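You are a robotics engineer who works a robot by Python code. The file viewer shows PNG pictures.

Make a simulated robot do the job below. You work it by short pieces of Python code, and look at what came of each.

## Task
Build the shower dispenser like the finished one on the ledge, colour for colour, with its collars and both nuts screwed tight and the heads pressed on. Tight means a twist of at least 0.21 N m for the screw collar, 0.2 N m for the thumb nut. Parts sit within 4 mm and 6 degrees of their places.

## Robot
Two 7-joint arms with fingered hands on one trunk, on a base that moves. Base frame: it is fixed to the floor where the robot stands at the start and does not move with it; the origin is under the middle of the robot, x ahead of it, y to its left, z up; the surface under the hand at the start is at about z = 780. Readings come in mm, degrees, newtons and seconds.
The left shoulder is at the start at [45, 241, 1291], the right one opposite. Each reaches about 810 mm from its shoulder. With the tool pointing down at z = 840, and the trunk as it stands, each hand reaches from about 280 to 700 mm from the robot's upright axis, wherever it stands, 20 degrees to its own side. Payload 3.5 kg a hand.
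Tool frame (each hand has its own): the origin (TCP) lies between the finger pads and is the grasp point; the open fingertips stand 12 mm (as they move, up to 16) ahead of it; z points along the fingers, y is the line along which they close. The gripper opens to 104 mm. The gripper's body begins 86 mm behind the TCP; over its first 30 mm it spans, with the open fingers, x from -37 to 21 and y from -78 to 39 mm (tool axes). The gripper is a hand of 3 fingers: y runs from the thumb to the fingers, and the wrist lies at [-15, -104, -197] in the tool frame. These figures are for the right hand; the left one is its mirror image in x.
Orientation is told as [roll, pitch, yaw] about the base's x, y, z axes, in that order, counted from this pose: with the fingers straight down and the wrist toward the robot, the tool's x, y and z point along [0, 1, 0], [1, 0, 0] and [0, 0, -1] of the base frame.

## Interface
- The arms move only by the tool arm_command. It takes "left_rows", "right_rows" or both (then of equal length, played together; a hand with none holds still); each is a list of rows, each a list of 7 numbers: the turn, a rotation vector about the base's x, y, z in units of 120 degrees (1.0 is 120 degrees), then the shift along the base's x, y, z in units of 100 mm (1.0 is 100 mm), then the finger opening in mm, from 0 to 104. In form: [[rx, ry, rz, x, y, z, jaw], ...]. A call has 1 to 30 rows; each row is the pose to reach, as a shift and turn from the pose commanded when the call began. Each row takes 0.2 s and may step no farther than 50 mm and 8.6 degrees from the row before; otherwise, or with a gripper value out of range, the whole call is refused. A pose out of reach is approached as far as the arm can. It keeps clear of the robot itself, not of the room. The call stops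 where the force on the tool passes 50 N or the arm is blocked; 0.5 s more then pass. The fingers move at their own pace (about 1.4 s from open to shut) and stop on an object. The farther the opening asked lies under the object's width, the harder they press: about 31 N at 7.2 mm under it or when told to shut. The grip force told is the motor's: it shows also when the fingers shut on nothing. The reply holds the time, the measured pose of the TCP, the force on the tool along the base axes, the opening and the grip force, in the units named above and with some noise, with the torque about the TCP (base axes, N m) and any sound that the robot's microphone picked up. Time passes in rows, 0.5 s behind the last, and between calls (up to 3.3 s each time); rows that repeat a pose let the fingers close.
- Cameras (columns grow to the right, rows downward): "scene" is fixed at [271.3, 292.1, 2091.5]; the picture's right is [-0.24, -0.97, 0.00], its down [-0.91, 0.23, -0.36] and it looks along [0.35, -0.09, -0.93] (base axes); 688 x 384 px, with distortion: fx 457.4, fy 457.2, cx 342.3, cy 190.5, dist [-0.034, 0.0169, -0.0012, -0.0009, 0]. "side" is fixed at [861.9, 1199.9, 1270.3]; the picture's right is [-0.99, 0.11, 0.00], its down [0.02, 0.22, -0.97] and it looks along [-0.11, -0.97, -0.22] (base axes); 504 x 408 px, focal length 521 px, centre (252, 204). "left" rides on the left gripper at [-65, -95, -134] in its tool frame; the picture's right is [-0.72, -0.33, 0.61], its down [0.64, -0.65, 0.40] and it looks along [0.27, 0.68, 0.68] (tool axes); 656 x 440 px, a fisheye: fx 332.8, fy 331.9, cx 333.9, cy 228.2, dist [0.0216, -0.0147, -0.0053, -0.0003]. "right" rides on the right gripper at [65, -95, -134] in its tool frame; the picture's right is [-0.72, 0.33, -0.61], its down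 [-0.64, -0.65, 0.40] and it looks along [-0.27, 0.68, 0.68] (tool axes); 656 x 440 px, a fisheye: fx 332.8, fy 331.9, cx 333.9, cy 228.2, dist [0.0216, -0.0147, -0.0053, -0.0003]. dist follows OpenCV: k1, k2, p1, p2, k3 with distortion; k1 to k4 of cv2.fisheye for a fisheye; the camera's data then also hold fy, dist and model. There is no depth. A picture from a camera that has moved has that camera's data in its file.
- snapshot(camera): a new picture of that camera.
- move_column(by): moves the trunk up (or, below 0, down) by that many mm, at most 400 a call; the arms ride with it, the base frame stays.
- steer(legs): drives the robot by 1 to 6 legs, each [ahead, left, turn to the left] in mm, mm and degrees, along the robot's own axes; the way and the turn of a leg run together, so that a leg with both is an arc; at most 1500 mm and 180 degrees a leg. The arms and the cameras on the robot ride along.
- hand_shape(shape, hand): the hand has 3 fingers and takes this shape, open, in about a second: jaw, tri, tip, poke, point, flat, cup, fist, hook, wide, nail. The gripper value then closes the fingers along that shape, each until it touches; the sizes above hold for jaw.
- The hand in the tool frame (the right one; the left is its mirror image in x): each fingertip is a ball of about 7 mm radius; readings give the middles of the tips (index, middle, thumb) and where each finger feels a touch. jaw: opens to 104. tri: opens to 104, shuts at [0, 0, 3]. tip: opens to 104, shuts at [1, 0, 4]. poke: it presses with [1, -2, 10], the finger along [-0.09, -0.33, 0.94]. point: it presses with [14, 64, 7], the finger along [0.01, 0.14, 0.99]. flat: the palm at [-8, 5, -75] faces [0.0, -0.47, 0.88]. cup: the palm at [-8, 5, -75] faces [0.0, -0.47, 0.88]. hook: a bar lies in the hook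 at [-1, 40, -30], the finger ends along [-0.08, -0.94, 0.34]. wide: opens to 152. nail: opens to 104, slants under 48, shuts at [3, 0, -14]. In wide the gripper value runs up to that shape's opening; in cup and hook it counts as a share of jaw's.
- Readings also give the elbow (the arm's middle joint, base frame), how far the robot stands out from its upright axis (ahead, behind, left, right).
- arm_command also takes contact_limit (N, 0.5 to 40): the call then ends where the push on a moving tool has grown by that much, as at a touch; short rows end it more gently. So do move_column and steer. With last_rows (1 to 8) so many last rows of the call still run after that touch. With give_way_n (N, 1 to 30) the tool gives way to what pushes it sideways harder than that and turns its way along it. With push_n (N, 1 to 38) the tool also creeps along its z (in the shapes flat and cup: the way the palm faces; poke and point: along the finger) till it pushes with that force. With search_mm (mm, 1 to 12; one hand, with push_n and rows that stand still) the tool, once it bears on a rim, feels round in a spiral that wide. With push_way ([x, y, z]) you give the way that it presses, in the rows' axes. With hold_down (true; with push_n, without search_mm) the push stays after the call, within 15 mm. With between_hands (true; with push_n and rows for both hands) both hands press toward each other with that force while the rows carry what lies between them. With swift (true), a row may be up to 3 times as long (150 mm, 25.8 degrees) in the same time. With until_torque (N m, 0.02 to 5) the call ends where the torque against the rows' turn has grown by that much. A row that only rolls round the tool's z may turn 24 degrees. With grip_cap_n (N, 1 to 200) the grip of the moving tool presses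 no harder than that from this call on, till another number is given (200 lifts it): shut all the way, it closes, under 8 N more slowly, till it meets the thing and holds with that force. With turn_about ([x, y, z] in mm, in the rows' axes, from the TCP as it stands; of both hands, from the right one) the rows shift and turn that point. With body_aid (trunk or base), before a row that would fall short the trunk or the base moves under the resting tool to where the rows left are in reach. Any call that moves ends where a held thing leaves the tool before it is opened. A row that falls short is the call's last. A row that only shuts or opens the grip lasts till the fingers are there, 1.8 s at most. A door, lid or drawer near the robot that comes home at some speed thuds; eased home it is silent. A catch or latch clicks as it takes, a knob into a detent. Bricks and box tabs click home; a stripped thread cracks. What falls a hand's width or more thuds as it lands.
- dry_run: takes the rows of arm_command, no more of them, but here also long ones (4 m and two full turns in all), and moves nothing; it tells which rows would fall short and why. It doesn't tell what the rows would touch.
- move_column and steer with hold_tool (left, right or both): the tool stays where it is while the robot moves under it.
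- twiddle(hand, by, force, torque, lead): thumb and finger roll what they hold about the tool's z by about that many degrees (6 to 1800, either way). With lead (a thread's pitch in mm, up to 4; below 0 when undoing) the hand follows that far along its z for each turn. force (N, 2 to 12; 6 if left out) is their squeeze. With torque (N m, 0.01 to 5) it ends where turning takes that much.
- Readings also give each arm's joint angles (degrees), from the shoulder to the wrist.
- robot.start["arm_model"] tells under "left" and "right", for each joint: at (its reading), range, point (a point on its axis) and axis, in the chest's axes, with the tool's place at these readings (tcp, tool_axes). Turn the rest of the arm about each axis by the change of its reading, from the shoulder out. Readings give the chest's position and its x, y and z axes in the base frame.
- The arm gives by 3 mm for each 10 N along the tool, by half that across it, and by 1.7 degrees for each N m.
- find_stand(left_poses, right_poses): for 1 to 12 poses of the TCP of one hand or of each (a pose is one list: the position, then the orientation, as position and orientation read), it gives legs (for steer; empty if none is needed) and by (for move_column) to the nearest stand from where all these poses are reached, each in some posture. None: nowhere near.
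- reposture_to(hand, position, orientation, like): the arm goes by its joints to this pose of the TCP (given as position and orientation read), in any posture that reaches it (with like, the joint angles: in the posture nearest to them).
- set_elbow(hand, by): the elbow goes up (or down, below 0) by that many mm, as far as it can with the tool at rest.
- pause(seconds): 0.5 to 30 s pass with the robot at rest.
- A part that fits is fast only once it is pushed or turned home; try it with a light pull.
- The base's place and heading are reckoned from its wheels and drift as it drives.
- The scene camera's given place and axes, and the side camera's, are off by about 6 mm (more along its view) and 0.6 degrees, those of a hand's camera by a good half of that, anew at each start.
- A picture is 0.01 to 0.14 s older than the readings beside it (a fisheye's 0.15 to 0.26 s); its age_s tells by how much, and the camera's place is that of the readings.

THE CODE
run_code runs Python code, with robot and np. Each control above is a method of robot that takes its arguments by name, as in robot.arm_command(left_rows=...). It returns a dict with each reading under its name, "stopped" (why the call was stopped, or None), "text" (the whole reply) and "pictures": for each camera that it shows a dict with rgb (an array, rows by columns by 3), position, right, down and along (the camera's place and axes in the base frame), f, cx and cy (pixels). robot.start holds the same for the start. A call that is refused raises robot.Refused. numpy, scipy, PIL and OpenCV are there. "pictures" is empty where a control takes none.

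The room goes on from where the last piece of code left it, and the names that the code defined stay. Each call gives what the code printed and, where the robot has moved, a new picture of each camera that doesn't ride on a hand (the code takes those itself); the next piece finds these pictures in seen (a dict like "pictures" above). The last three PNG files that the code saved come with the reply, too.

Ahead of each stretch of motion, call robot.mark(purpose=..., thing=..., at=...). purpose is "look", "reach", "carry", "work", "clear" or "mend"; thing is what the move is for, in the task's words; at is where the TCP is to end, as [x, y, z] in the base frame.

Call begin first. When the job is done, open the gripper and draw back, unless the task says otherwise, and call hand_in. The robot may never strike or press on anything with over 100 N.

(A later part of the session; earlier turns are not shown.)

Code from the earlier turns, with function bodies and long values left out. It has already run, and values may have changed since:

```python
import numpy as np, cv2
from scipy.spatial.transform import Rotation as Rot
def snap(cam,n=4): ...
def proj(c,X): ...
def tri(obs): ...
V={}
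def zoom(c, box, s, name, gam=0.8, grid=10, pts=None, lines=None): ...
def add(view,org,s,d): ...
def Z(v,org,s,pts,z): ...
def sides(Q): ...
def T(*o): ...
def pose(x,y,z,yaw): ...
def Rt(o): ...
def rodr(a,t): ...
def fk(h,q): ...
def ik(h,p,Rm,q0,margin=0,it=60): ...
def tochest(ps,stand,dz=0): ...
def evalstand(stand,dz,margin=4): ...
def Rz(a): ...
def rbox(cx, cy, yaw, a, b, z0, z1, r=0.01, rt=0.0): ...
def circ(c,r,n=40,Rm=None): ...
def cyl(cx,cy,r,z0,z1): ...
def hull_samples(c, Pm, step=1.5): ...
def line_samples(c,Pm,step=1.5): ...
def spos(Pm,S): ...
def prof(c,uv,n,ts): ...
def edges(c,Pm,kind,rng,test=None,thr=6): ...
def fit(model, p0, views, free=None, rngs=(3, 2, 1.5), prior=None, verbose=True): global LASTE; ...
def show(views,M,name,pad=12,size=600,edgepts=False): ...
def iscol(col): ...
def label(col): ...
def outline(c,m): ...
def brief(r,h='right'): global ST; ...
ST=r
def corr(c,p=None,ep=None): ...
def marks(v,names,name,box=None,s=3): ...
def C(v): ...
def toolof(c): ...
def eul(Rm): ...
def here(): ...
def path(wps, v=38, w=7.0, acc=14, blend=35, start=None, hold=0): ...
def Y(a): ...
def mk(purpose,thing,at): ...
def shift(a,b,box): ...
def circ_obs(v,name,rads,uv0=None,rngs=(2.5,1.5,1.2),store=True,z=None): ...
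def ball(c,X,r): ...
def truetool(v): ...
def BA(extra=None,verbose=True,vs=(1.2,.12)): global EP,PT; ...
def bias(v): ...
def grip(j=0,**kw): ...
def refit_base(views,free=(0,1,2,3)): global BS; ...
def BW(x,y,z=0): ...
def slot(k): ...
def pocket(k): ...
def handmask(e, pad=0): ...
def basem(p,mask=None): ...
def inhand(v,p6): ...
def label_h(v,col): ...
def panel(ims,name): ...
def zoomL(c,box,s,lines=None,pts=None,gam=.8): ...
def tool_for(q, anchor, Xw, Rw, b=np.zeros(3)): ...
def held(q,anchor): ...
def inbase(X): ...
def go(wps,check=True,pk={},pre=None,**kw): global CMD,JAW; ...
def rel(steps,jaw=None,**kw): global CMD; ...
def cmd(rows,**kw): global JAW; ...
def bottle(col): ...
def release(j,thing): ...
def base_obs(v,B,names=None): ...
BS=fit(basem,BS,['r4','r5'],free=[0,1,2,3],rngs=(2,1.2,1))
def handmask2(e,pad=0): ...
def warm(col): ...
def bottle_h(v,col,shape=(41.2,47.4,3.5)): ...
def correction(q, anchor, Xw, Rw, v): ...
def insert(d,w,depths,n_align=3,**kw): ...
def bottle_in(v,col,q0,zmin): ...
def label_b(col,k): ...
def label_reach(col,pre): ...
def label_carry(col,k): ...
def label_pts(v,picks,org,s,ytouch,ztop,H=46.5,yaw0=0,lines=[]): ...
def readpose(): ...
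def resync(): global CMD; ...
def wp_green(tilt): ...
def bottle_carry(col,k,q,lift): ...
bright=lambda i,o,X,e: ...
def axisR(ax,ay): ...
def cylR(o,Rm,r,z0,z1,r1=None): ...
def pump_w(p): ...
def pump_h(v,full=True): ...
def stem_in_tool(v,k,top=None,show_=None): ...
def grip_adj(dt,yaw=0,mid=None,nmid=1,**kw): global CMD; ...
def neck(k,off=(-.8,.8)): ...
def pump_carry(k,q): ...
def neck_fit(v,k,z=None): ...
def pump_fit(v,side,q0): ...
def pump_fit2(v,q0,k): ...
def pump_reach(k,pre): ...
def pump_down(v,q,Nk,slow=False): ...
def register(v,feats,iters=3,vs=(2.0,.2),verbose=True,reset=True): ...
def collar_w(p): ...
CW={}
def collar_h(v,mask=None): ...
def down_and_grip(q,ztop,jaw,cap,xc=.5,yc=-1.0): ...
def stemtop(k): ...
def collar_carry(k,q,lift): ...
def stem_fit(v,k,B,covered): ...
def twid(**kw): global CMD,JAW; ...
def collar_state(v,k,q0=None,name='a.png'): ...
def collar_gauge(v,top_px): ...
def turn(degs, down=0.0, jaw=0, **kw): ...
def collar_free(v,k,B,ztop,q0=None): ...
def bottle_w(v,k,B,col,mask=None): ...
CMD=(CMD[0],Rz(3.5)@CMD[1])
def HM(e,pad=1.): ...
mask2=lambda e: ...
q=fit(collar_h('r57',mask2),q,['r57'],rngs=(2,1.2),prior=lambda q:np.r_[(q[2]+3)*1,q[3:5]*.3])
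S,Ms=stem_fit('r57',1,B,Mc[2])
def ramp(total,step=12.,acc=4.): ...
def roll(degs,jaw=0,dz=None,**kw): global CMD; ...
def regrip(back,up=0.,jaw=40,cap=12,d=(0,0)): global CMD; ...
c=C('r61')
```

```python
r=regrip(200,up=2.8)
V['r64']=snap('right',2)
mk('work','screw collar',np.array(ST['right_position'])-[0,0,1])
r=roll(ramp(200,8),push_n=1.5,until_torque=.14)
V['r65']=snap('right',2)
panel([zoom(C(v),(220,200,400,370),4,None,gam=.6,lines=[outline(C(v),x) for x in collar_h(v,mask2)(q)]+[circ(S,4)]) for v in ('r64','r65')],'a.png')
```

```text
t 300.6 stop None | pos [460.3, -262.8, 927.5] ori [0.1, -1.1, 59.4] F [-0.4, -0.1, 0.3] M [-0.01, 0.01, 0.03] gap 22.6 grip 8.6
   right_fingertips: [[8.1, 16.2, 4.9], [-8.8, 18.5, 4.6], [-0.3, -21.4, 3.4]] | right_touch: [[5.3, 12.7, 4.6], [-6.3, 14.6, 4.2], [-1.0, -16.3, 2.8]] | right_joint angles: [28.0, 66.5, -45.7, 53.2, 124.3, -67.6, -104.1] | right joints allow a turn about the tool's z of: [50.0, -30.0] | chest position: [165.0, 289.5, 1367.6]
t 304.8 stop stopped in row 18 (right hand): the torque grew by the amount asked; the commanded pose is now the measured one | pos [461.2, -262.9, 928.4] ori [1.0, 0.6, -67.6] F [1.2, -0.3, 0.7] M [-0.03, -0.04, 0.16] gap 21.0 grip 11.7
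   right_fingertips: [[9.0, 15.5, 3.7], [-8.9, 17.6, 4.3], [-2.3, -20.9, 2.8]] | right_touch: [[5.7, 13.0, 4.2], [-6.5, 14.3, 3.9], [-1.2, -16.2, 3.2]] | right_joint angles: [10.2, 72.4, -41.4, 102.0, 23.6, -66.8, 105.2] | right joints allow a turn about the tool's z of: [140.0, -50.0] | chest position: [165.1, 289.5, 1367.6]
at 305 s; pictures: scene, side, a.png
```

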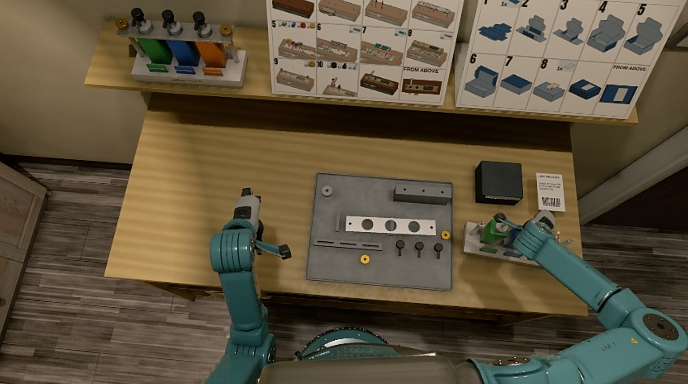

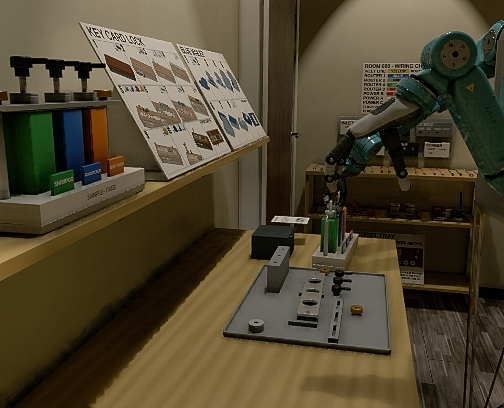

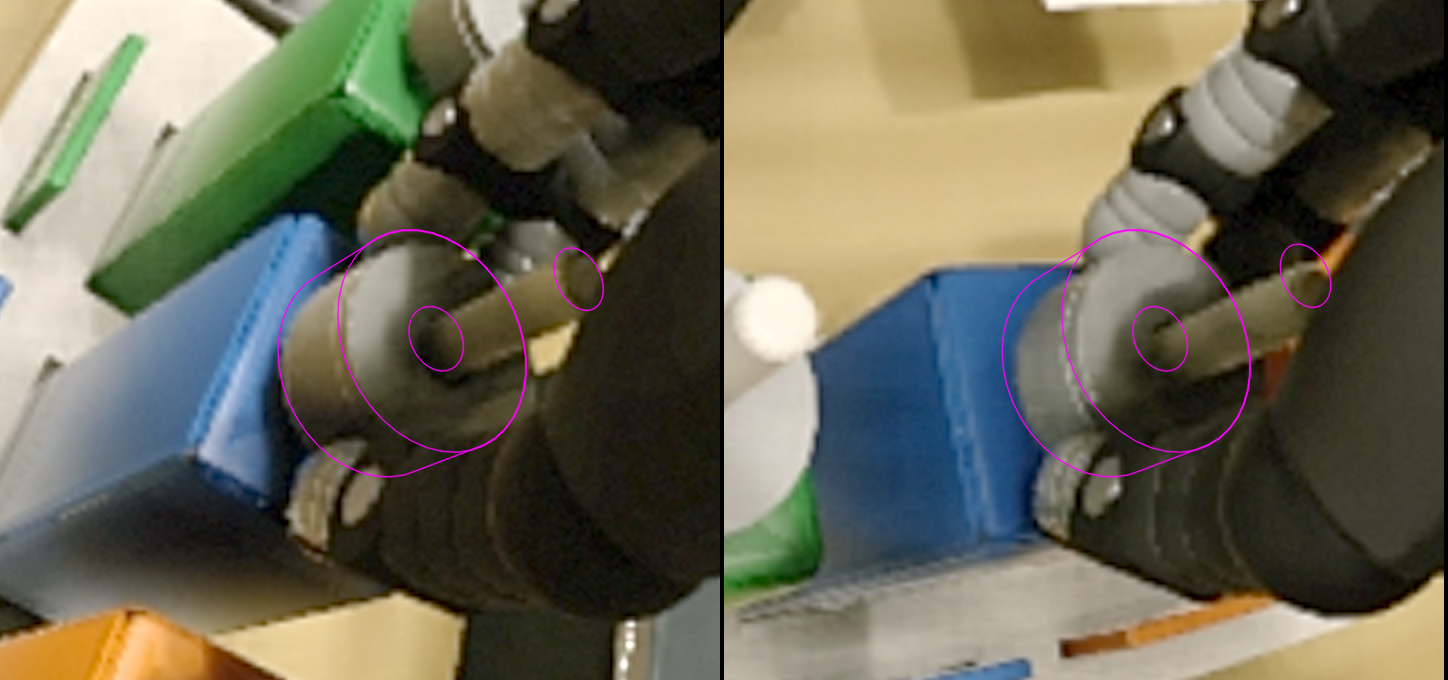

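```python
def snug(goal=.30,cap=28,maxdeg=40,step=2.):
    r=cmd([[0.]*7]*2,grip_cap_n=cap); m=r['right_moment'][2]
    r=roll(np.arange(1,int(maxdeg/step)+1)*step,until_torque=float(max(.05,goal-m))); return r
r=snug()
V['r66']=snap('right'); c=C('r66')
B=fit(basem,BS,['r66'],free=[0,1,2,3],rngs=(3,2,1.2,1))
p,M=bottle_w('r66',1,B,'blue')
zoom(c,(150,170,450,420),4,'a.png',gam=.7,lines=[outline(c,x) for x in M+basem(B)])
```

```text
t 305.6 stop None | pos [461.1, -263.2, 928.3] ori [1.0, 0.6, -67.5] F [0.4, -0.4, 1.7] M [-0.05, -0.07, 0.16] gap 18.4 grip 28.4
   right_mean force: [0.73, -0.95, 0.43] | right_fingertips: [[9.7, 15.7, 4.1], [-8.9, 17.6, 4.3], [-0.8, -19.9, 2.8]] | right_touch: [[8.5, 12.0, 4.0], [-8.8, 14.4, 3.7], [-1.2, -15.4, 3.2]] | right_joint angles: [10.2, 72.5, -41.4, 101.9, 23.5, -66.7, 105.2] | right joints allow a turn about the tool's z of: [140.0, -50.0] | chest position: [165.0, 289.4, 1367.6]
t 307.6 stop stopped in row 5 (right hand): the torque grew by the amount asked; the commanded pose is now the measured one | pos [460.8, -262.9, 927.4] ori [0.9, 0.4, -75.0] F [0.3, -2.3, 0.7] M [-0.08, -0.05, 0.23] gap 17.7 grip 28.4
   right_fingertips: [[9.7, 15.7, 4.1], [-7.8, 18.7, 3.7], [0.0, -20.3, 3.4]] | right_touch: [[7.0, 13.1, 4.9], [-6.5, 13.8, 4.2], [0.0, -15.5, 3.3]] | right_joint angles: [11.6, 69.6, -40.4, 101.0, 23.9, -73.3, 108.7] | right joints allow a turn about the tool's z of: [130.0, -60.0] | chest position: [164.9, 289.3, 1367.6]
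fit [ 459.38 -265.18  -24.55  815.24   68.16   44.19   50.19  -42.04    6.07   47.09  -10.92   90.34  270.59  119.12] n 532 med 0.17 sd [0.03 0.03 0.02 0.15]
fit [-0.3   0.39  0.4  -0.04 -2.27] n 63 med 0.12 sd [0.36 0.8  0.47 0.18 0.39]
at 308 s; pictures: scene, side, a.png
```

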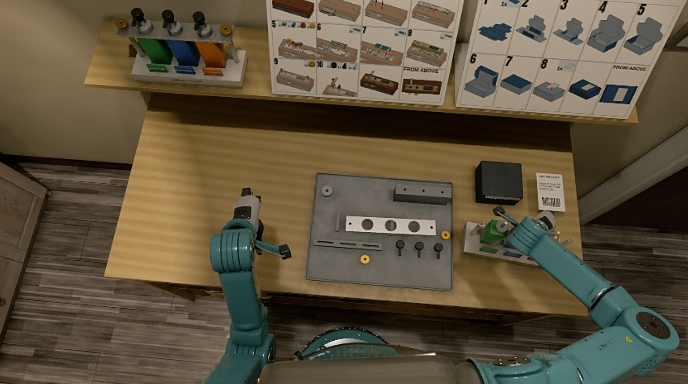

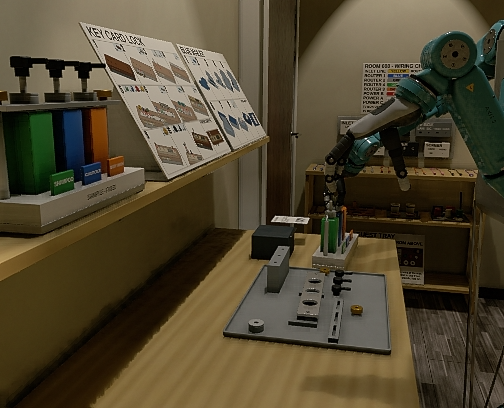

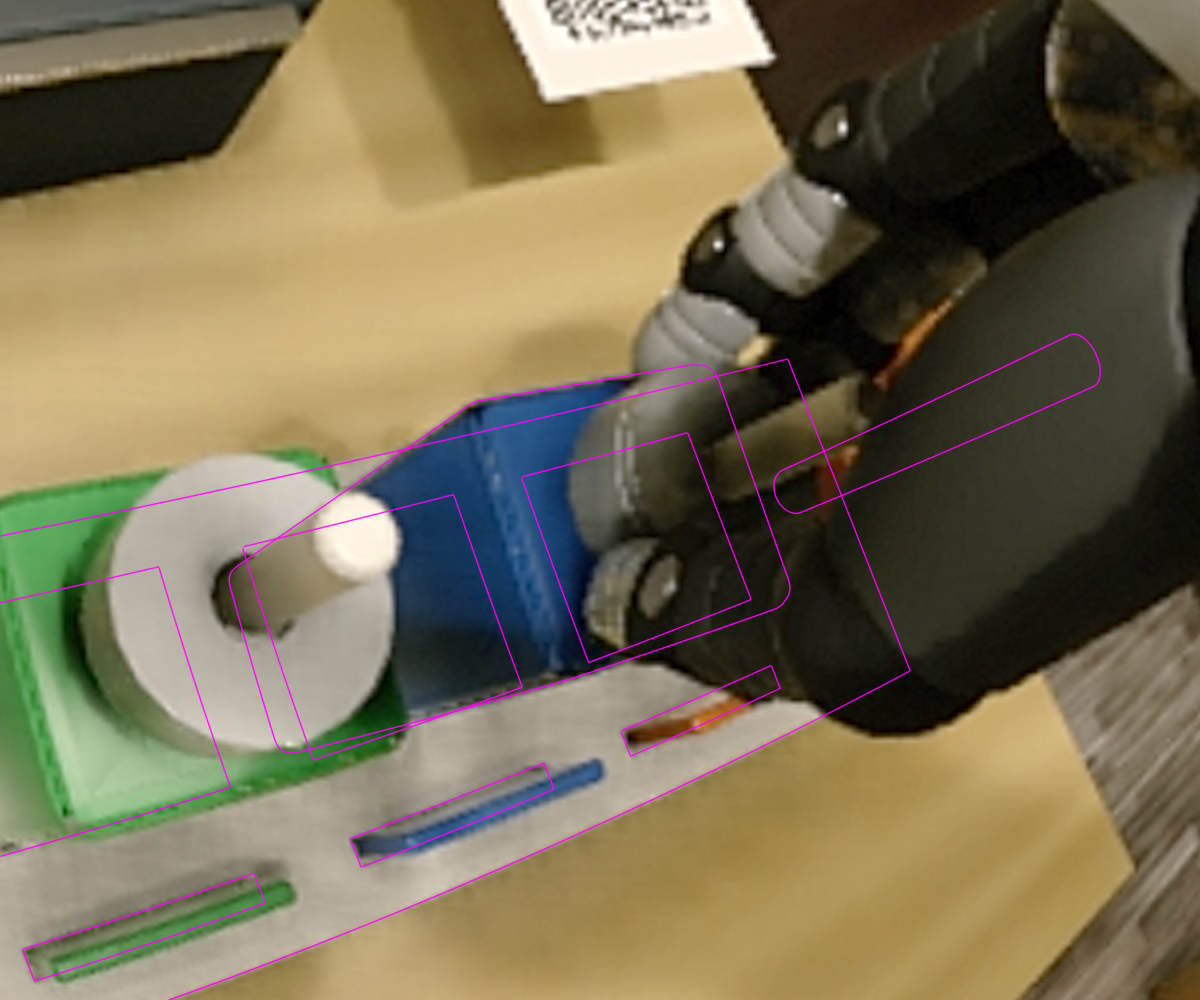

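```python
r=roll([1.5,3,4.5,6,7.5,7.5],until_torque=.13)
```

```text
t 309.3 stop stopped in row 5 (right hand): the torque grew by the amount asked; the commanded pose is now the measured one | pos [461.2, -263.4, 927.4] ori [0.9, 0.5, -80.3] F [0.3, -0.4, 0.4] M [-0.05, -0.03, 0.29] gap 17.7 grip 28.1
   right_fingertips: [[9.7, 15.7, 4.1], [-7.8, 18.7, 3.7], [-0.7, -19.6, 2.7]] | right_touch: [[6.9, 13.3, 4.0], [-6.8, 14.4, 3.9], [-0.1, -16.3, 3.2]] | right_joint angles: [12.7, 67.5, -39.6, 99.8, 24.4, -77.6, 111.1] | right joints allow a turn about the tool's z of: [130.0, -70.0] | chest position: [165.0, 289.4, 1367.6]
at 309 s; pictures: scene, side
```

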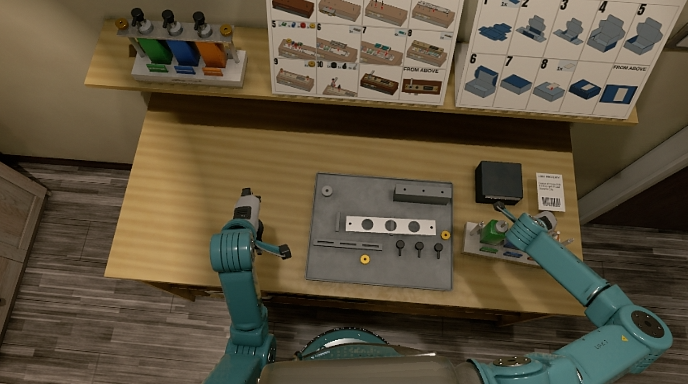

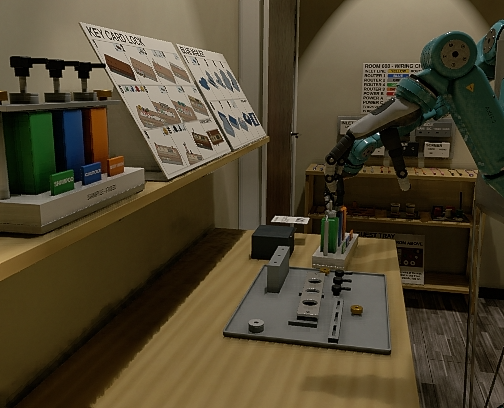

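```python
resync()
c1=CW['c1']
for yaw in (-10,5,20):
    rows=path([(CMD[0]+[0,0,60],Y(-70),44),(np.array([600,50,985.]),Y(yaw),44),(np.r_[c1[:2],885.],Y(yaw),44),(np.r_[c1[:2],797.],Y(yaw),44)],start=CMD,v=45)
    print(yaw,len(rows),robot.dry_run(right_rows=rows)['text'])
for yaw in (-10,5,20):
    print(robot.find_stand(right_poses=[[*c1[:2],797.,0,0,yaw]])['text'])
```

```text
-10 21 right hand would fall short: row 18, 19, 20, 21 (row 18: the arm is stretched; short by 18.0 mm and 0.0 degrees; the last pose is in reach with the trunk moved by -150.0 mm; with body_aid the robot looks for a place from which the rows are in reach)
right fingertips at the last pose, as now bent (base frame): [[764.0, 221.0, 794.0], [763.0, 203.0, 794.0], [727.0, 217.0, 795.0]]
5 23 right hand would fall short: row 20, 21, 22, 23 (row 20: the arm is stretched; short by 10.0 mm and 0.0 degrees; the last pose is in reach with the trunk moved by -150.0 mm; with body_aid the robot looks for a place from which the rows are in reach)
right fingertips at the last pose, as now bent (base frame): [[762.0, 226.0, 794.0], [765.0, 208.0, 794.0], [727.0, 212.0, 795.0]]
20 25 right hand would fall short: row 22, 23, 24, 25 (row 22: the arm is stretched; short by 11.0 mm and 0.0 degrees; the last pose is in reach with the trunk moved by -150.0 mm; with body_aid the robot looks for a place from which the rows are in reach)
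right fingertips at the last pose, as now bent (base frame): [[758.0, 229.0, 794.0], [766.0, 213.0, 794.0], [728.0, 207.0, 795.0]]
legs: []
by: -300.0
legs: []
by: -300.0
legs: []
by: -300.0
at 309 s; pictures: scene, side
```

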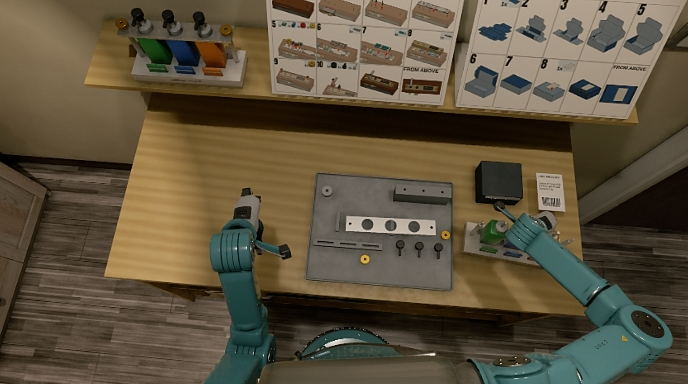

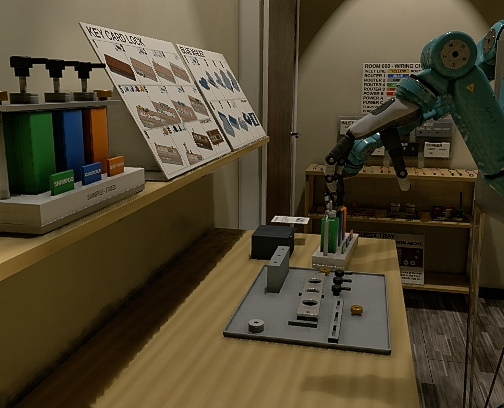

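```python
cp0=np.array(ST['chest position']); ca=np.array(ST['chest axes']).T
def feas(p,yaw,dz,q0):
    cp=cp0+[0,0,dz]; return ik('right',ca.T@(np.array(p)-cp),ca.T@Y(yaw),q0,margin=4)
print(feas(ST['right_position'],-80.3,0,ST['right_joint angles']))
for dz in (0,-50,-100):
    q_=np.array([33.7,75.1,-53.2,63.7,127.6,-65.7,-97.9]); out=[]
    for yaw in range(65,-146,-15):
        q_,e=feas(np.r_[stemtop(2)[:2],931],yaw,dz,q_); out.append((yaw,q_.round(0),round(e,1)))
    print(dz); [print('  ',o) for o in out[:2]+out[-4:]]
    print('  c1',feas(np.r_[c1[:2],797],8,dz,[35.6,-2.6,-63.7,46.5,-4.5,-45.9,64.1]))
```

```text
(array([ 13.52,  66.52, -40.1 ,  99.48,  23.72, -79.16, 110.38]), np.float64(0.1345709836880749))
0
   (65, array([  48.,   55.,  -56.,   11.,  120.,  -88., -129.]), np.float64(1.0))
   (50, array([  47.,   53.,  -53.,    6.,  123.,  -85., -121.]), np.float64(11.4))
   (-100, array([  61.,   34., -114.,    6.,   90.,  -69.,   82.]), np.float64(95.7))
   (-115, array([  61.,   32., -115.,    6.,   89.,  -76.,   96.]), np.float64(78.4))
   (-130, array([  62.,   32., -115.,    6.,   91.,  -81.,  109.]), np.float64(60.4))
   (-145, array([  62.,   33., -113.,    6.,   93.,  -86.,  119.]), np.float64(42.7))
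  c1 (array([  55.16,  -14.22, -139.02,    8.6 ,   85.54,  -11.96,   50.64]), np.float64(49.14741361898954))
-50
   (65, array([  40.,   69.,  -53.,   39.,  124.,  -83., -115.]), np.float64(0.2))
   (50, array([  29.,   76.,  -50.,   52.,  134.,  -68., -102.]), np.float64(0.0))
   (-100, array([-62., 143., -29.,  91., 160.,  -2.,  69.]), np.float64(62.1))
   (-115, array([-62., 143., -28.,  86., 160., -16.,  84.]), np.float64(69.1))
   (-130, array([-62., 143., -26.,  83., 160., -28.,  98.]), np.float64(70.3))
   (-145, array([-62., 143., -24.,  80., 160., -38., 113.]), np.float64(67.2))
  c1 (array([  57.37,  -15.93, -116.88,    6.  ,   81.84,  -19.25,   28.93]), np.float64(17.45169412650562))
-100
   (65, array([  41.,   76.,  -51.,   49.,  125.,  -84., -108.]), np.float64(0.1))
   (50, array([ 31.,  83., -50.,  60., 135., -69., -97.]), np.float64(0.2))
   (-100, array([-53., 143., -33.,  93., 160.,  -6.,  66.]), np.float64(66.0))
   (-115, array([-57., 143., -29.,  84., 160., -24.,  81.]), np.float64(71.9))
   (-130, array([-57., 142., -10.,  89., 110., -50., 145.]), np.float64(0.0))
   (-145, array([-61., 141.,  -6.,  80., 121., -59., 146.]), np.float64(0.1))
  c1 (array([ 53.75,  -5.51, -60.79,  32.59,  23.69, -39.96,  32.14]), np.float64(0.08571139884422568))
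at 309 s; pictures: none, as the robot has not moved
```

```python
mk('clear','screw collar',CMD[0]+[0,0,55])
r=cmd([[0,0,3.5/120,0,0,0,0.],[0,0,3.5/120,0,0,0,44.]]); CMD=(CMD[0],Rz(3.5)@CMD[1])
mk('reach','screw collar',np.r_[c1[:2],797])
r=go([(CMD[0]+[0,0,66],Y(-66),44),(np.array([590,-10,985.]),Y(-25),44),(np.r_[c1[:2],927.],Y(8),44)],pk=dict(v=42,w=7.5,acc=12,blend=[22,70]))
if r is not None and r['stopped'] is None:
    r=robot.move_column(by=-110); brief(r); print(r['chest position'],r['left_position']); CMD=None
    V['r67']=snap('right'); c=C('r67')
    p=fit(collar_w,c1,['r67'],free=[0,1],rngs=(8,6,4,2,1.2)); tp_,tR=truetool('r67'); q=(p[:3]-tp_)@tR; print(q)
    zoom(c,(150,170,480,440),3.5,'a.png',gam=.7,lines=[outline(c,x) for x in collar_w(p)])
```

```text
t 310.9 stop None | pos [460.8, -263.4, 927.2] ori [1.0, 0.6, -77.4] F [0.2, -0.1, 0.3] M [-0.02, 0.03, -0.02] gap 44.0 grip 0.1
   right_fingertips: [[9.4, 29.4, 4.8], [-8.0, 29.0, 4.2], [0.3, -30.7, 3.4]] | right_joint angles: [11.9, 68.6, -39.8, 100.4, 24.1, -75.2, 109.8] | right joints allow a turn about the tool's z of: [130.0, -60.0] | chest position: [165.0, 289.4, 1367.6]
t 315.2 stop None | pos [745.2, 213.9, 927.7] ori [0.2, 0.1, 7.6] F [0.1, 0.1, -0.4] M [0.02, 0.0, -0.01] gap 44.2 grip 0.0
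   right_fingertips: [[9.4, 29.4, 4.8], [-8.0, 29.0, 4.2], [-0.4, -30.4, 2.8]] | right_joint angles: [54.8, -0.5, -63.6, 44.7, 25.1, -47.9, 36.4] | right joints allow a turn about the tool's z of: [30.0, -20.0] | chest position: [165.5, 290.5, 1367.4]
   at [744.48 214.58 927.6 ] [0.2  0.16 7.55] err [-1.4   0.07  0.6 ] 19 rows
t 317.1 stop None | pos [746.0, 214.5, 819.2] ori [0.2, 0.1, 7.5] F [-0.3, 0.5, -0.5] M [0.02, 0.04, -0.01] gap 44.2 grip 0.1
[184.8, 288.1, 1258.0] [587.8, 399.4, 1011.1]
fit [746.88 213.81 800.23  15.87   4.35  15.77] n 130 med 0.3 sd [0.06 0.05]
[-0.51  0.73 17.15]
at 317 s; pictures: scene, side, a.png
```

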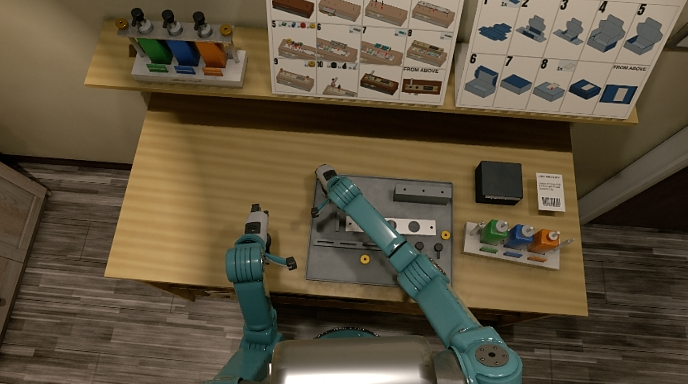

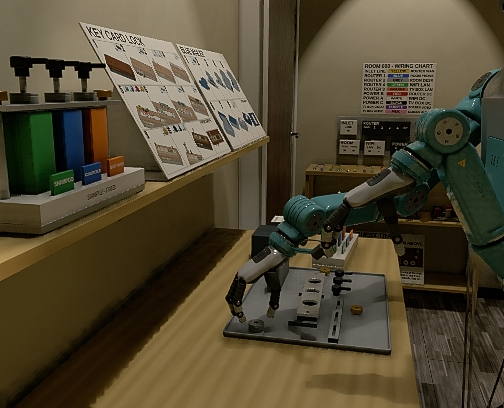

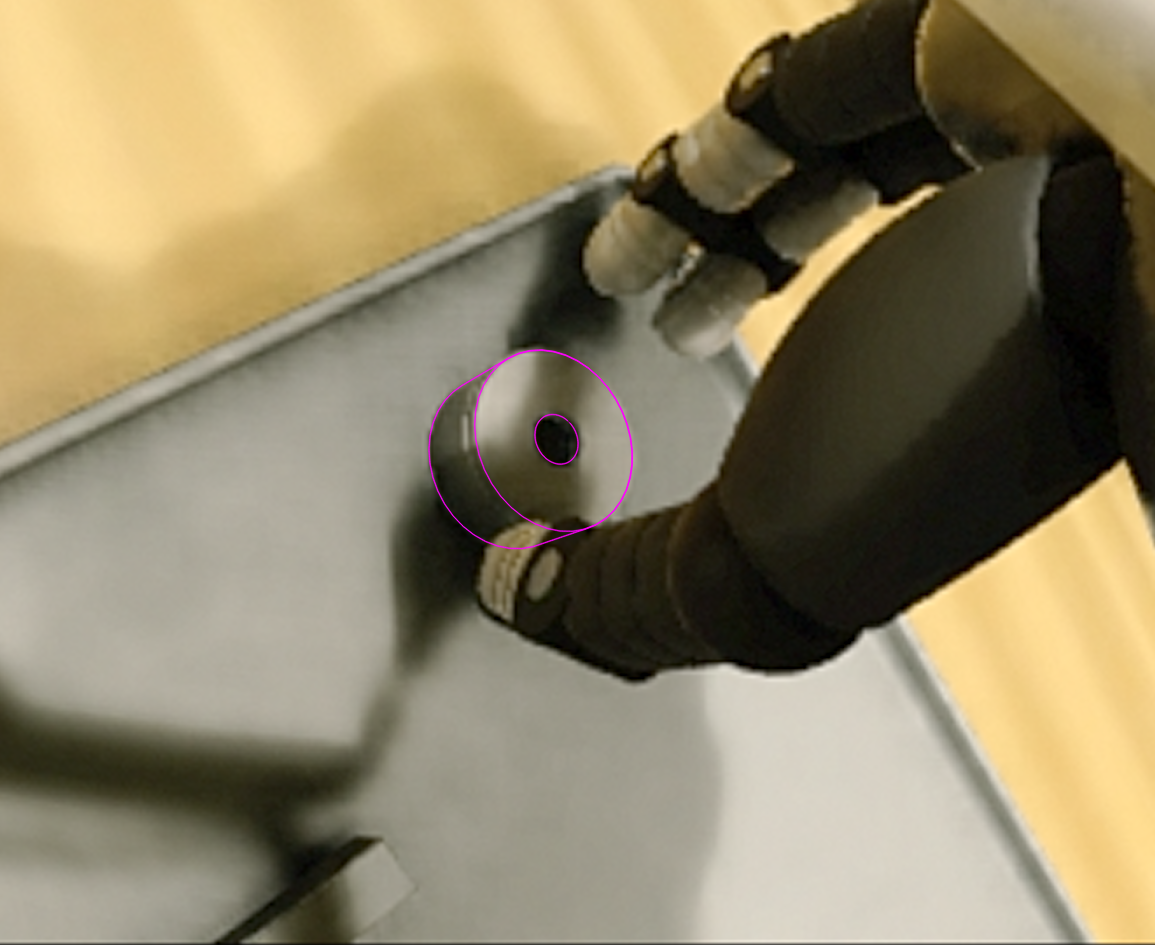

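```python
resync()
r=down_and_grip(q,-3.3,41,12,xc=.4,yc=-.3)
tp,tR=tool_for(np.r_[.3,.3,-3.3,0,0,0],[0,0,15.3],stemtop(2)+[0,0,5],Y(62))
wps=[(CMD[0]+[0,0,60],Y(8),0),(np.array([590,-10,985.]),Y(28),0),(tp+[12,55,28],Y(52),0),(tp+[0,0,18],tR,0),(tp,tR,0)]
pk=dict(v=42,w=7,acc=10,blend=[25,70,30,10],hold=3)
rows=path(wps,start=CMD,**pk); print(len(rows),robot.dry_run(right_rows=rows)['text'])
def absrow(p,R,j=0.): return [float(a) for a in (*(np.degrees(Rot.from_matrix(R@CMD[1].T).as_rotvec())/120),*((p-CMD[0])/100),j)]
rows=[absrow(p,R) for p,R,j in wps]+[absrow(tp-[0,0,44],Y(a)) for a in range(62,-140,-20)]
print(robot.dry_run(right_rows=rows)['text'])
```

```text
t 318.7 stop None | pos [747.0, 213.3, 797.5] ori [0.2, 0.1, 7.5] F [0.3, 0.6, 0.7] M [-0.02, 0.05, 0.04] gap 41.3 grip 0.1
   right_fingertips: [[8.5, 27.0, 4.3], [-9.4, 28.3, 4.5], [-0.3, -27.9, 3.1]] | right_joint angles: [49.0, -2.6, -48.6, 48.6, 12.4, -50.0, 30.4] | right joints allow a turn about the tool's z of: [40.0, -40.0] | chest position: [185.0, 287.7, 1257.7]
   at [747.74 213.1  797.19] [0.06 0.03 7.46]
t 320.0 stop None | pos [746.7, 213.2, 797.2] ori [0.2, 0.1, 7.5] F [-0.1, -0.5, 0.8] M [-0.01, -0.01, 0.01] gap 27.1 grip 5.8
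   right_mean force: [0.11, 0.0, 0.02] | right_fingertips: [[8.9, 19.4, 4.6], [-8.9, 16.8, 3.8], [-0.5, -23.2, 3.4]] | right_touch: [[7.3, 12.8, 4.2], [-6.2, 11.6, 3.6], [0.4, -16.7, 2.6]] | right_joint angles: [49.0, -2.6, -48.6, 48.6, 12.4, -50.1, 30.3] | right joints allow a turn about the tool's z of: [40.0, -40.0] | chest position: [184.9, 287.7, 1257.7]
25 every row is in reach
right fingertips at the last pose, as now bent (base frame): [[433.0, -305.0, 972.0], [448.0, -316.0, 972.0], [421.0, -347.0, 973.0]]
every row is in reach
right fingertips at the last pose, as now bent (base frame): [[424.0, -346.0, 928.0], [414.0, -331.0, 928.0], [449.0, -311.0, 929.0]]
at 320 s; pictures: scene, side
```

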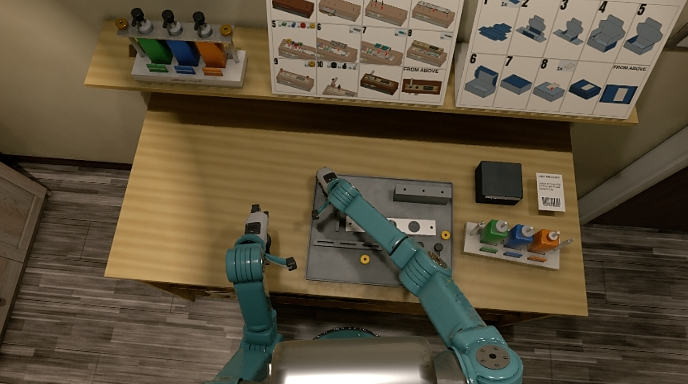

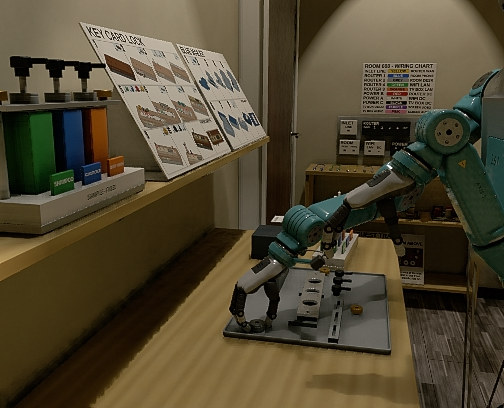

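```python
mk('carry','screw collar',tp-[0,0,43])
r=go(wps,pk=pk)
V['r68']=snap('right'); c=C('r68')
B=fit(basem,BS,['r68'],free=[0,1,2,3],rngs=(3,2,1.2,1))
q=fit(collar_h('r68',mask2),[.3,.3,-3.3,0,0],['r68'],free=[0,1,3,4],rngs=(4,3,2,1.2),prior=lambda q:q[3:5]*.3)
q=fit(collar_h('r68',mask2),q,['r68'],rngs=(2,1.2),prior=lambda q:np.r_[(q[2]+3.3)*1,q[3:5]*.3])
Mc=collar_h('r68',mask2)(q)
S,Ms=stem_fit('r68',2,B,Mc[2]); print(S,stemtop(2))
zoom(c,(240,230,380,340),8,'a.png',gam=.6,lines=[outline(c,x) for x in Mc+Ms])
tp_,tR=truetool('r68'); print('stem top in tool',(S-tp_)@tR)
```

```text
t 325.2 stop None | pos [431.8, -326.9, 974.7] ori [-0.1, 0.1, 61.8] F [0.5, 0.0, -0.3] M [-0.03, 0.04, 0.01] gap 24.2 grip 8.1
   right_mean force: [0.35, -0.28, -0.46] | right_fingertips: [[9.6, 18.3, 3.8], [-9.2, 16.7, 4.3], [0.5, -22.1, 3.4]] | right_touch: [[5.7, 14.4, 4.4], [-7.2, 12.5, 4.2], [0.1, -17.0, 1.8]] | right_joint angles: [24.3, 86.6, -31.6, 62.5, 130.0, -82.4, -100.9] | right joints allow a turn about the tool's z of: [110.0, -90.0] | chest position: [185.0, 287.7, 1257.6]
   at [ 431.15 -327.59  976.32] [-0.14  0.2  61.79] err [-0.48 -0.63 -0.28] 25 rows
fit [ 459.61 -264.05  -24.94  815.86   68.16   44.19   50.19  -42.04    6.07   47.09  -10.92   90.34  270.59  119.12] n 503 med 0.15 sd [0.04 0.05 0.02 0.15]
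fit [ 0.25 -0.5  -3.3   0.14 -0.52] n 133 med 0.22 sd [0.05 0.06 0.4  0.33]
fit [ 0.36 -0.68 -3.54  0.31 -0.44] n 134 med 0.24 sd [0.16 0.29 0.38 0.43 0.32]
fit [ 431.73 -325.66    4.01   11.23] n 43 med 0.2 sd [0.2  0.11 0.09 0.12]
[ 431.73 -325.66  960.36] [ 431.51 -326.55  959.6 ]
stem top in tool [ 0.44  2.03 15.96]
at 325 s; pictures: scene, side, a.png
```

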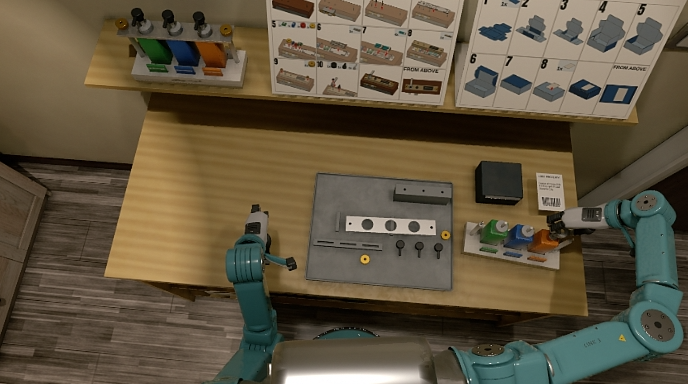

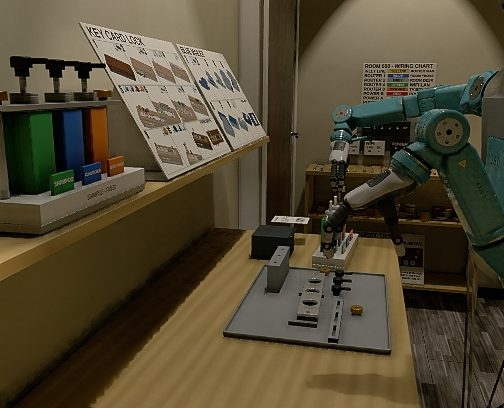

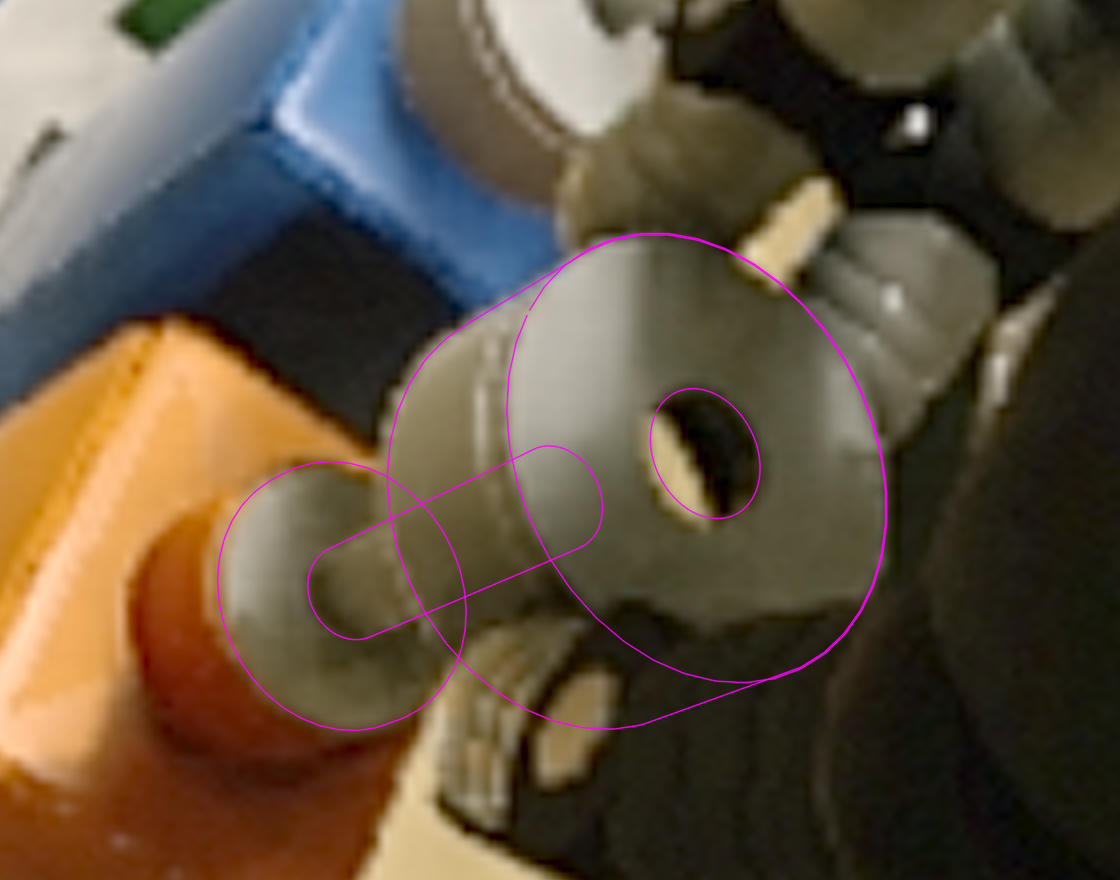

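```python
d=tR@np.array([0,2.5,0]); w=np.degrees(Rot.from_matrix(Y(eul(tR)[2])@tR.T).as_rotvec()); print(d,w)
d[2]=-2
r=insert(d,w,[4,8,12,15,18,21,25,29,33,36,38,40,42,44],n_align=2,contact_limit=2)
V['r69']=snap('right'); c=C('r69')
zoom(c,(220,200,400,370),6,'a.png',gam=.7,lines=[outline(c,x) for x in collar_h('r69',mask2)(q)]+[circ(S,4)])
```

```text
[ 1.18  2.2  -0.01] [ 0.25  0.03 -0.  ]
t 328.5 stop stopped in row 14 (right hand): the force on the tool changed by as much as was asked; the commanded pose now lies on the row's line, as far along as the tool got | pos [434.3, -323.4, 939.2] ori [0.0, -0.2, 61.8] F [0.1, -0.5, 1.4] M [-0.01, 0.03, 0.02] gap 23.7 grip 9.8
   right_fingertips: [[8.8, 17.0, 4.0], [-8.8, 16.7, 2.7], [0.5, -22.1, 3.4]] | right_touch: [[5.4, 12.9, 4.2], [-7.0, 12.1, 3.6], [-0.3, -17.0, 2.5]] | right_joint angles: [23.5, 82.2, -31.9, 59.4, 128.0, -80.8, -103.4] | right joints allow a turn about the tool's z of: [110.0, -80.0] | chest position: [184.8, 287.9, 1257.6]
   at [ 433.92 -324.15  938.79] [-0.08 -0.3  61.75]
at 328 s; pictures: scene, side, a.png
```

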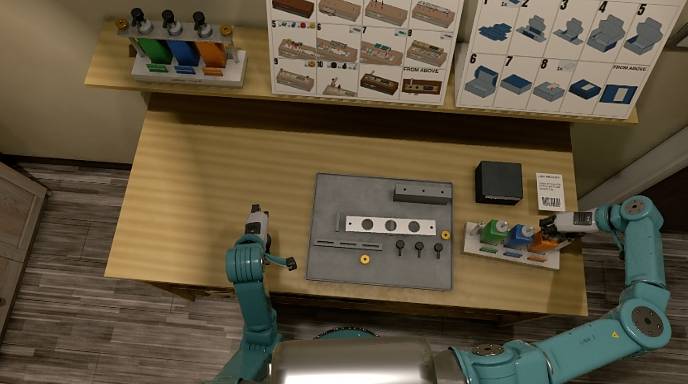

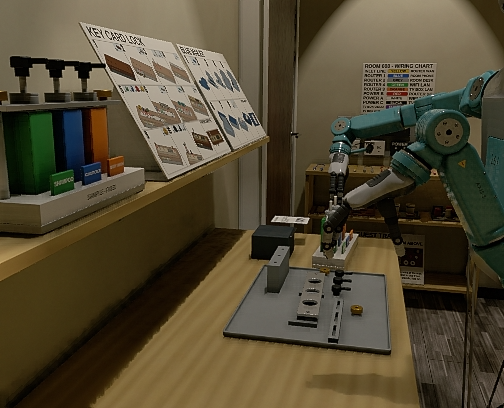

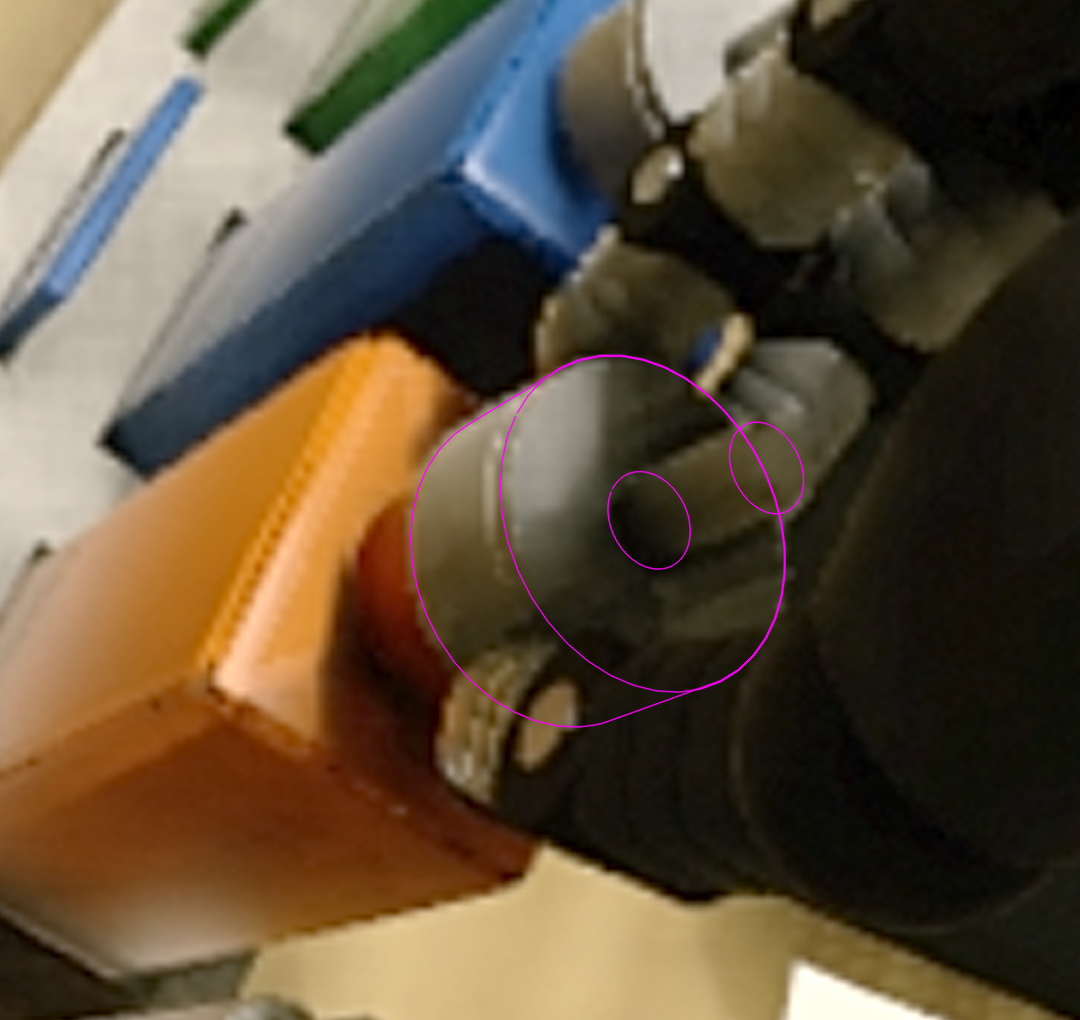

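```python
B=fit(basem,BS,['r69'],free=[0,1,2,3],rngs=(3,2,1.2,1))
q2=fit(collar_h('r69',mask2),q,['r69'],free=[0,1,3,4],rngs=(3,2,1.2),prior=lambda q:q[3:5]*.3)
p,M=bottle_w('r69',2,B,'orange')
o,Rm=inhand('r69',np.r_[q2,0]); cen=Rz(B[2])@np.array([0,-B[4],0.])+[B[0],B[1],0]
Rb=Rz(B[2])@Rot.from_rotvec(np.radians(p[2:5])).as_matrix(); nk=Rb@[0,0,134]+cen+[0,0,B[3]-22]+Rz(B[2])@np.r_[p[:2],0]
print('collar top',o,'over base',o[2]-B[3],'neck',nk,'pocket',cen, 'diff',o-nk)
def nm(x): 
    poly=proj(c,outline(c,collar_h('r69',mask2)(q2)[2])).astype(np.float32)
    cov=lambda e:np.array([cv2.pointPolygonTest(poly,(float(a),float(b)),True)>-2.5 for a,b in e])|HM(e,2)
    return [(cyl(x[0],x[1],11.9,B[3]+96,B[3]+112),'hull',lambda i,o_,X,e:~cov(e))]
x=fit(nm,nk[:2],['r69'],rngs=(3,2,1.2)); print(o[:2]-x)
zoom(c,(220,220,380,370),7,'a.png',gam=.55,lines=[outline(c,x_) for x_ in collar_h('r69',mask2)(q2)+M+nm(x)])
```

```text
fit [ 460.4  -263.34  -24.96  815.11   68.16   44.19   50.19  -42.04    6.07   47.09  -10.92   90.34  270.59  119.12] n 559 med 0.13 sd [0.04 0.04 0.02 0.12]
fit [ 0.5  -1.56 -3.54 -3.19  0.61] n 110 med 0.24 sd [0.05 0.1  0.57 0.38]
fit [-0.25  0.25 -0.31 -0.16 -0.01] n 68 med 0.12 sd [0.51 0.62 0.34 0.2  1.26]
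collar top [ 432.73 -325.3   942.32] over base 127.2085786312648 neck [ 431.48 -323.98  927.11] pocket [ 431.64 -325.14    0.  ] diff [ 1.25 -1.31 15.21]
fit [ 432.42 -323.8 ] n 15 med 0.15 sd [0.12 0.16]
[ 0.31 -1.49]
at 328 s; pictures: a.png
```

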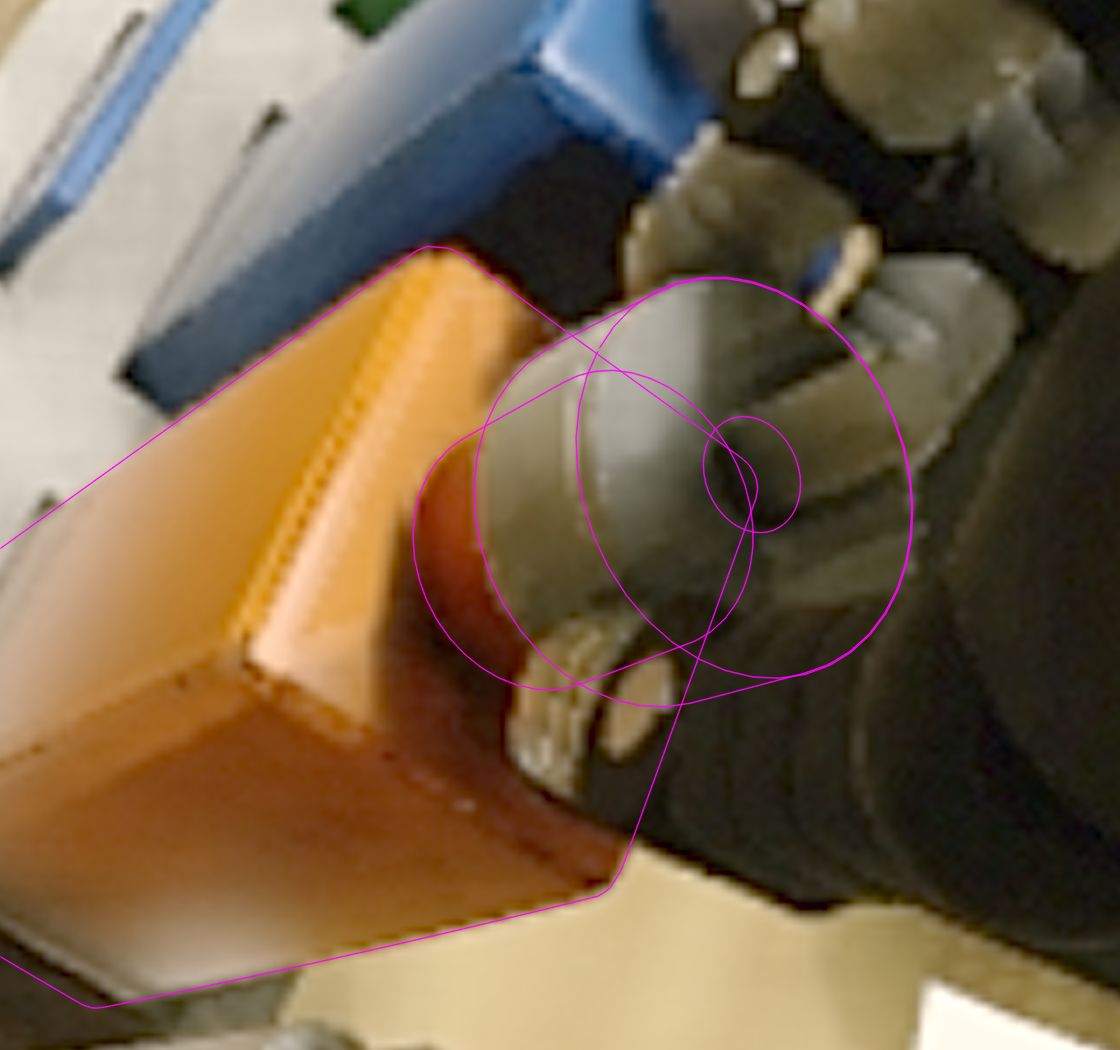

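```python
r=rel([[-.6,0,0],[-1.2,.2,0],[-1.5,.4,0],[-1.3,0,0],[-1.2,0,0],[-1.2,0,0],[-1.2,0,0]],push_n=2.5)
V['r70']=snap('right'); c=C('r70')
zoom(c,(220,220,380,370),7,'a.png',gam=.55,lines=[outline(c,x) for x in collar_h('r70',mask2)(q)])
```

```text
t 330.0 stop None | pos [431.8, -323.1, 938.9] ori [0.0, -0.2, 61.8] F [-0.1, -0.9, 1.7] M [0.03, 0.06, 0.01] gap 24.0 grip 8.3
   right_mean force: [-0.15, -0.5, 2.08] | right_fingertips: [[9.3, 17.2, 3.1], [-8.6, 16.6, 4.1], [0.5, -22.1, 3.4]] | right_touch: [[6.4, 14.6, 4.9], [-6.9, 11.6, 3.5], [0.3, -17.3, 2.3]] | right_joint angles: [22.5, 82.7, -32.0, 60.0, 129.0, -80.2, -103.7] | right joints allow a turn about the tool's z of: [110.0, -80.0] | chest position: [184.9, 287.9, 1257.6]
   at [ 431.98 -323.55  937.73] [ 0.03 -0.34 61.81]
at 330 s; pictures: scene, side, a.png
```

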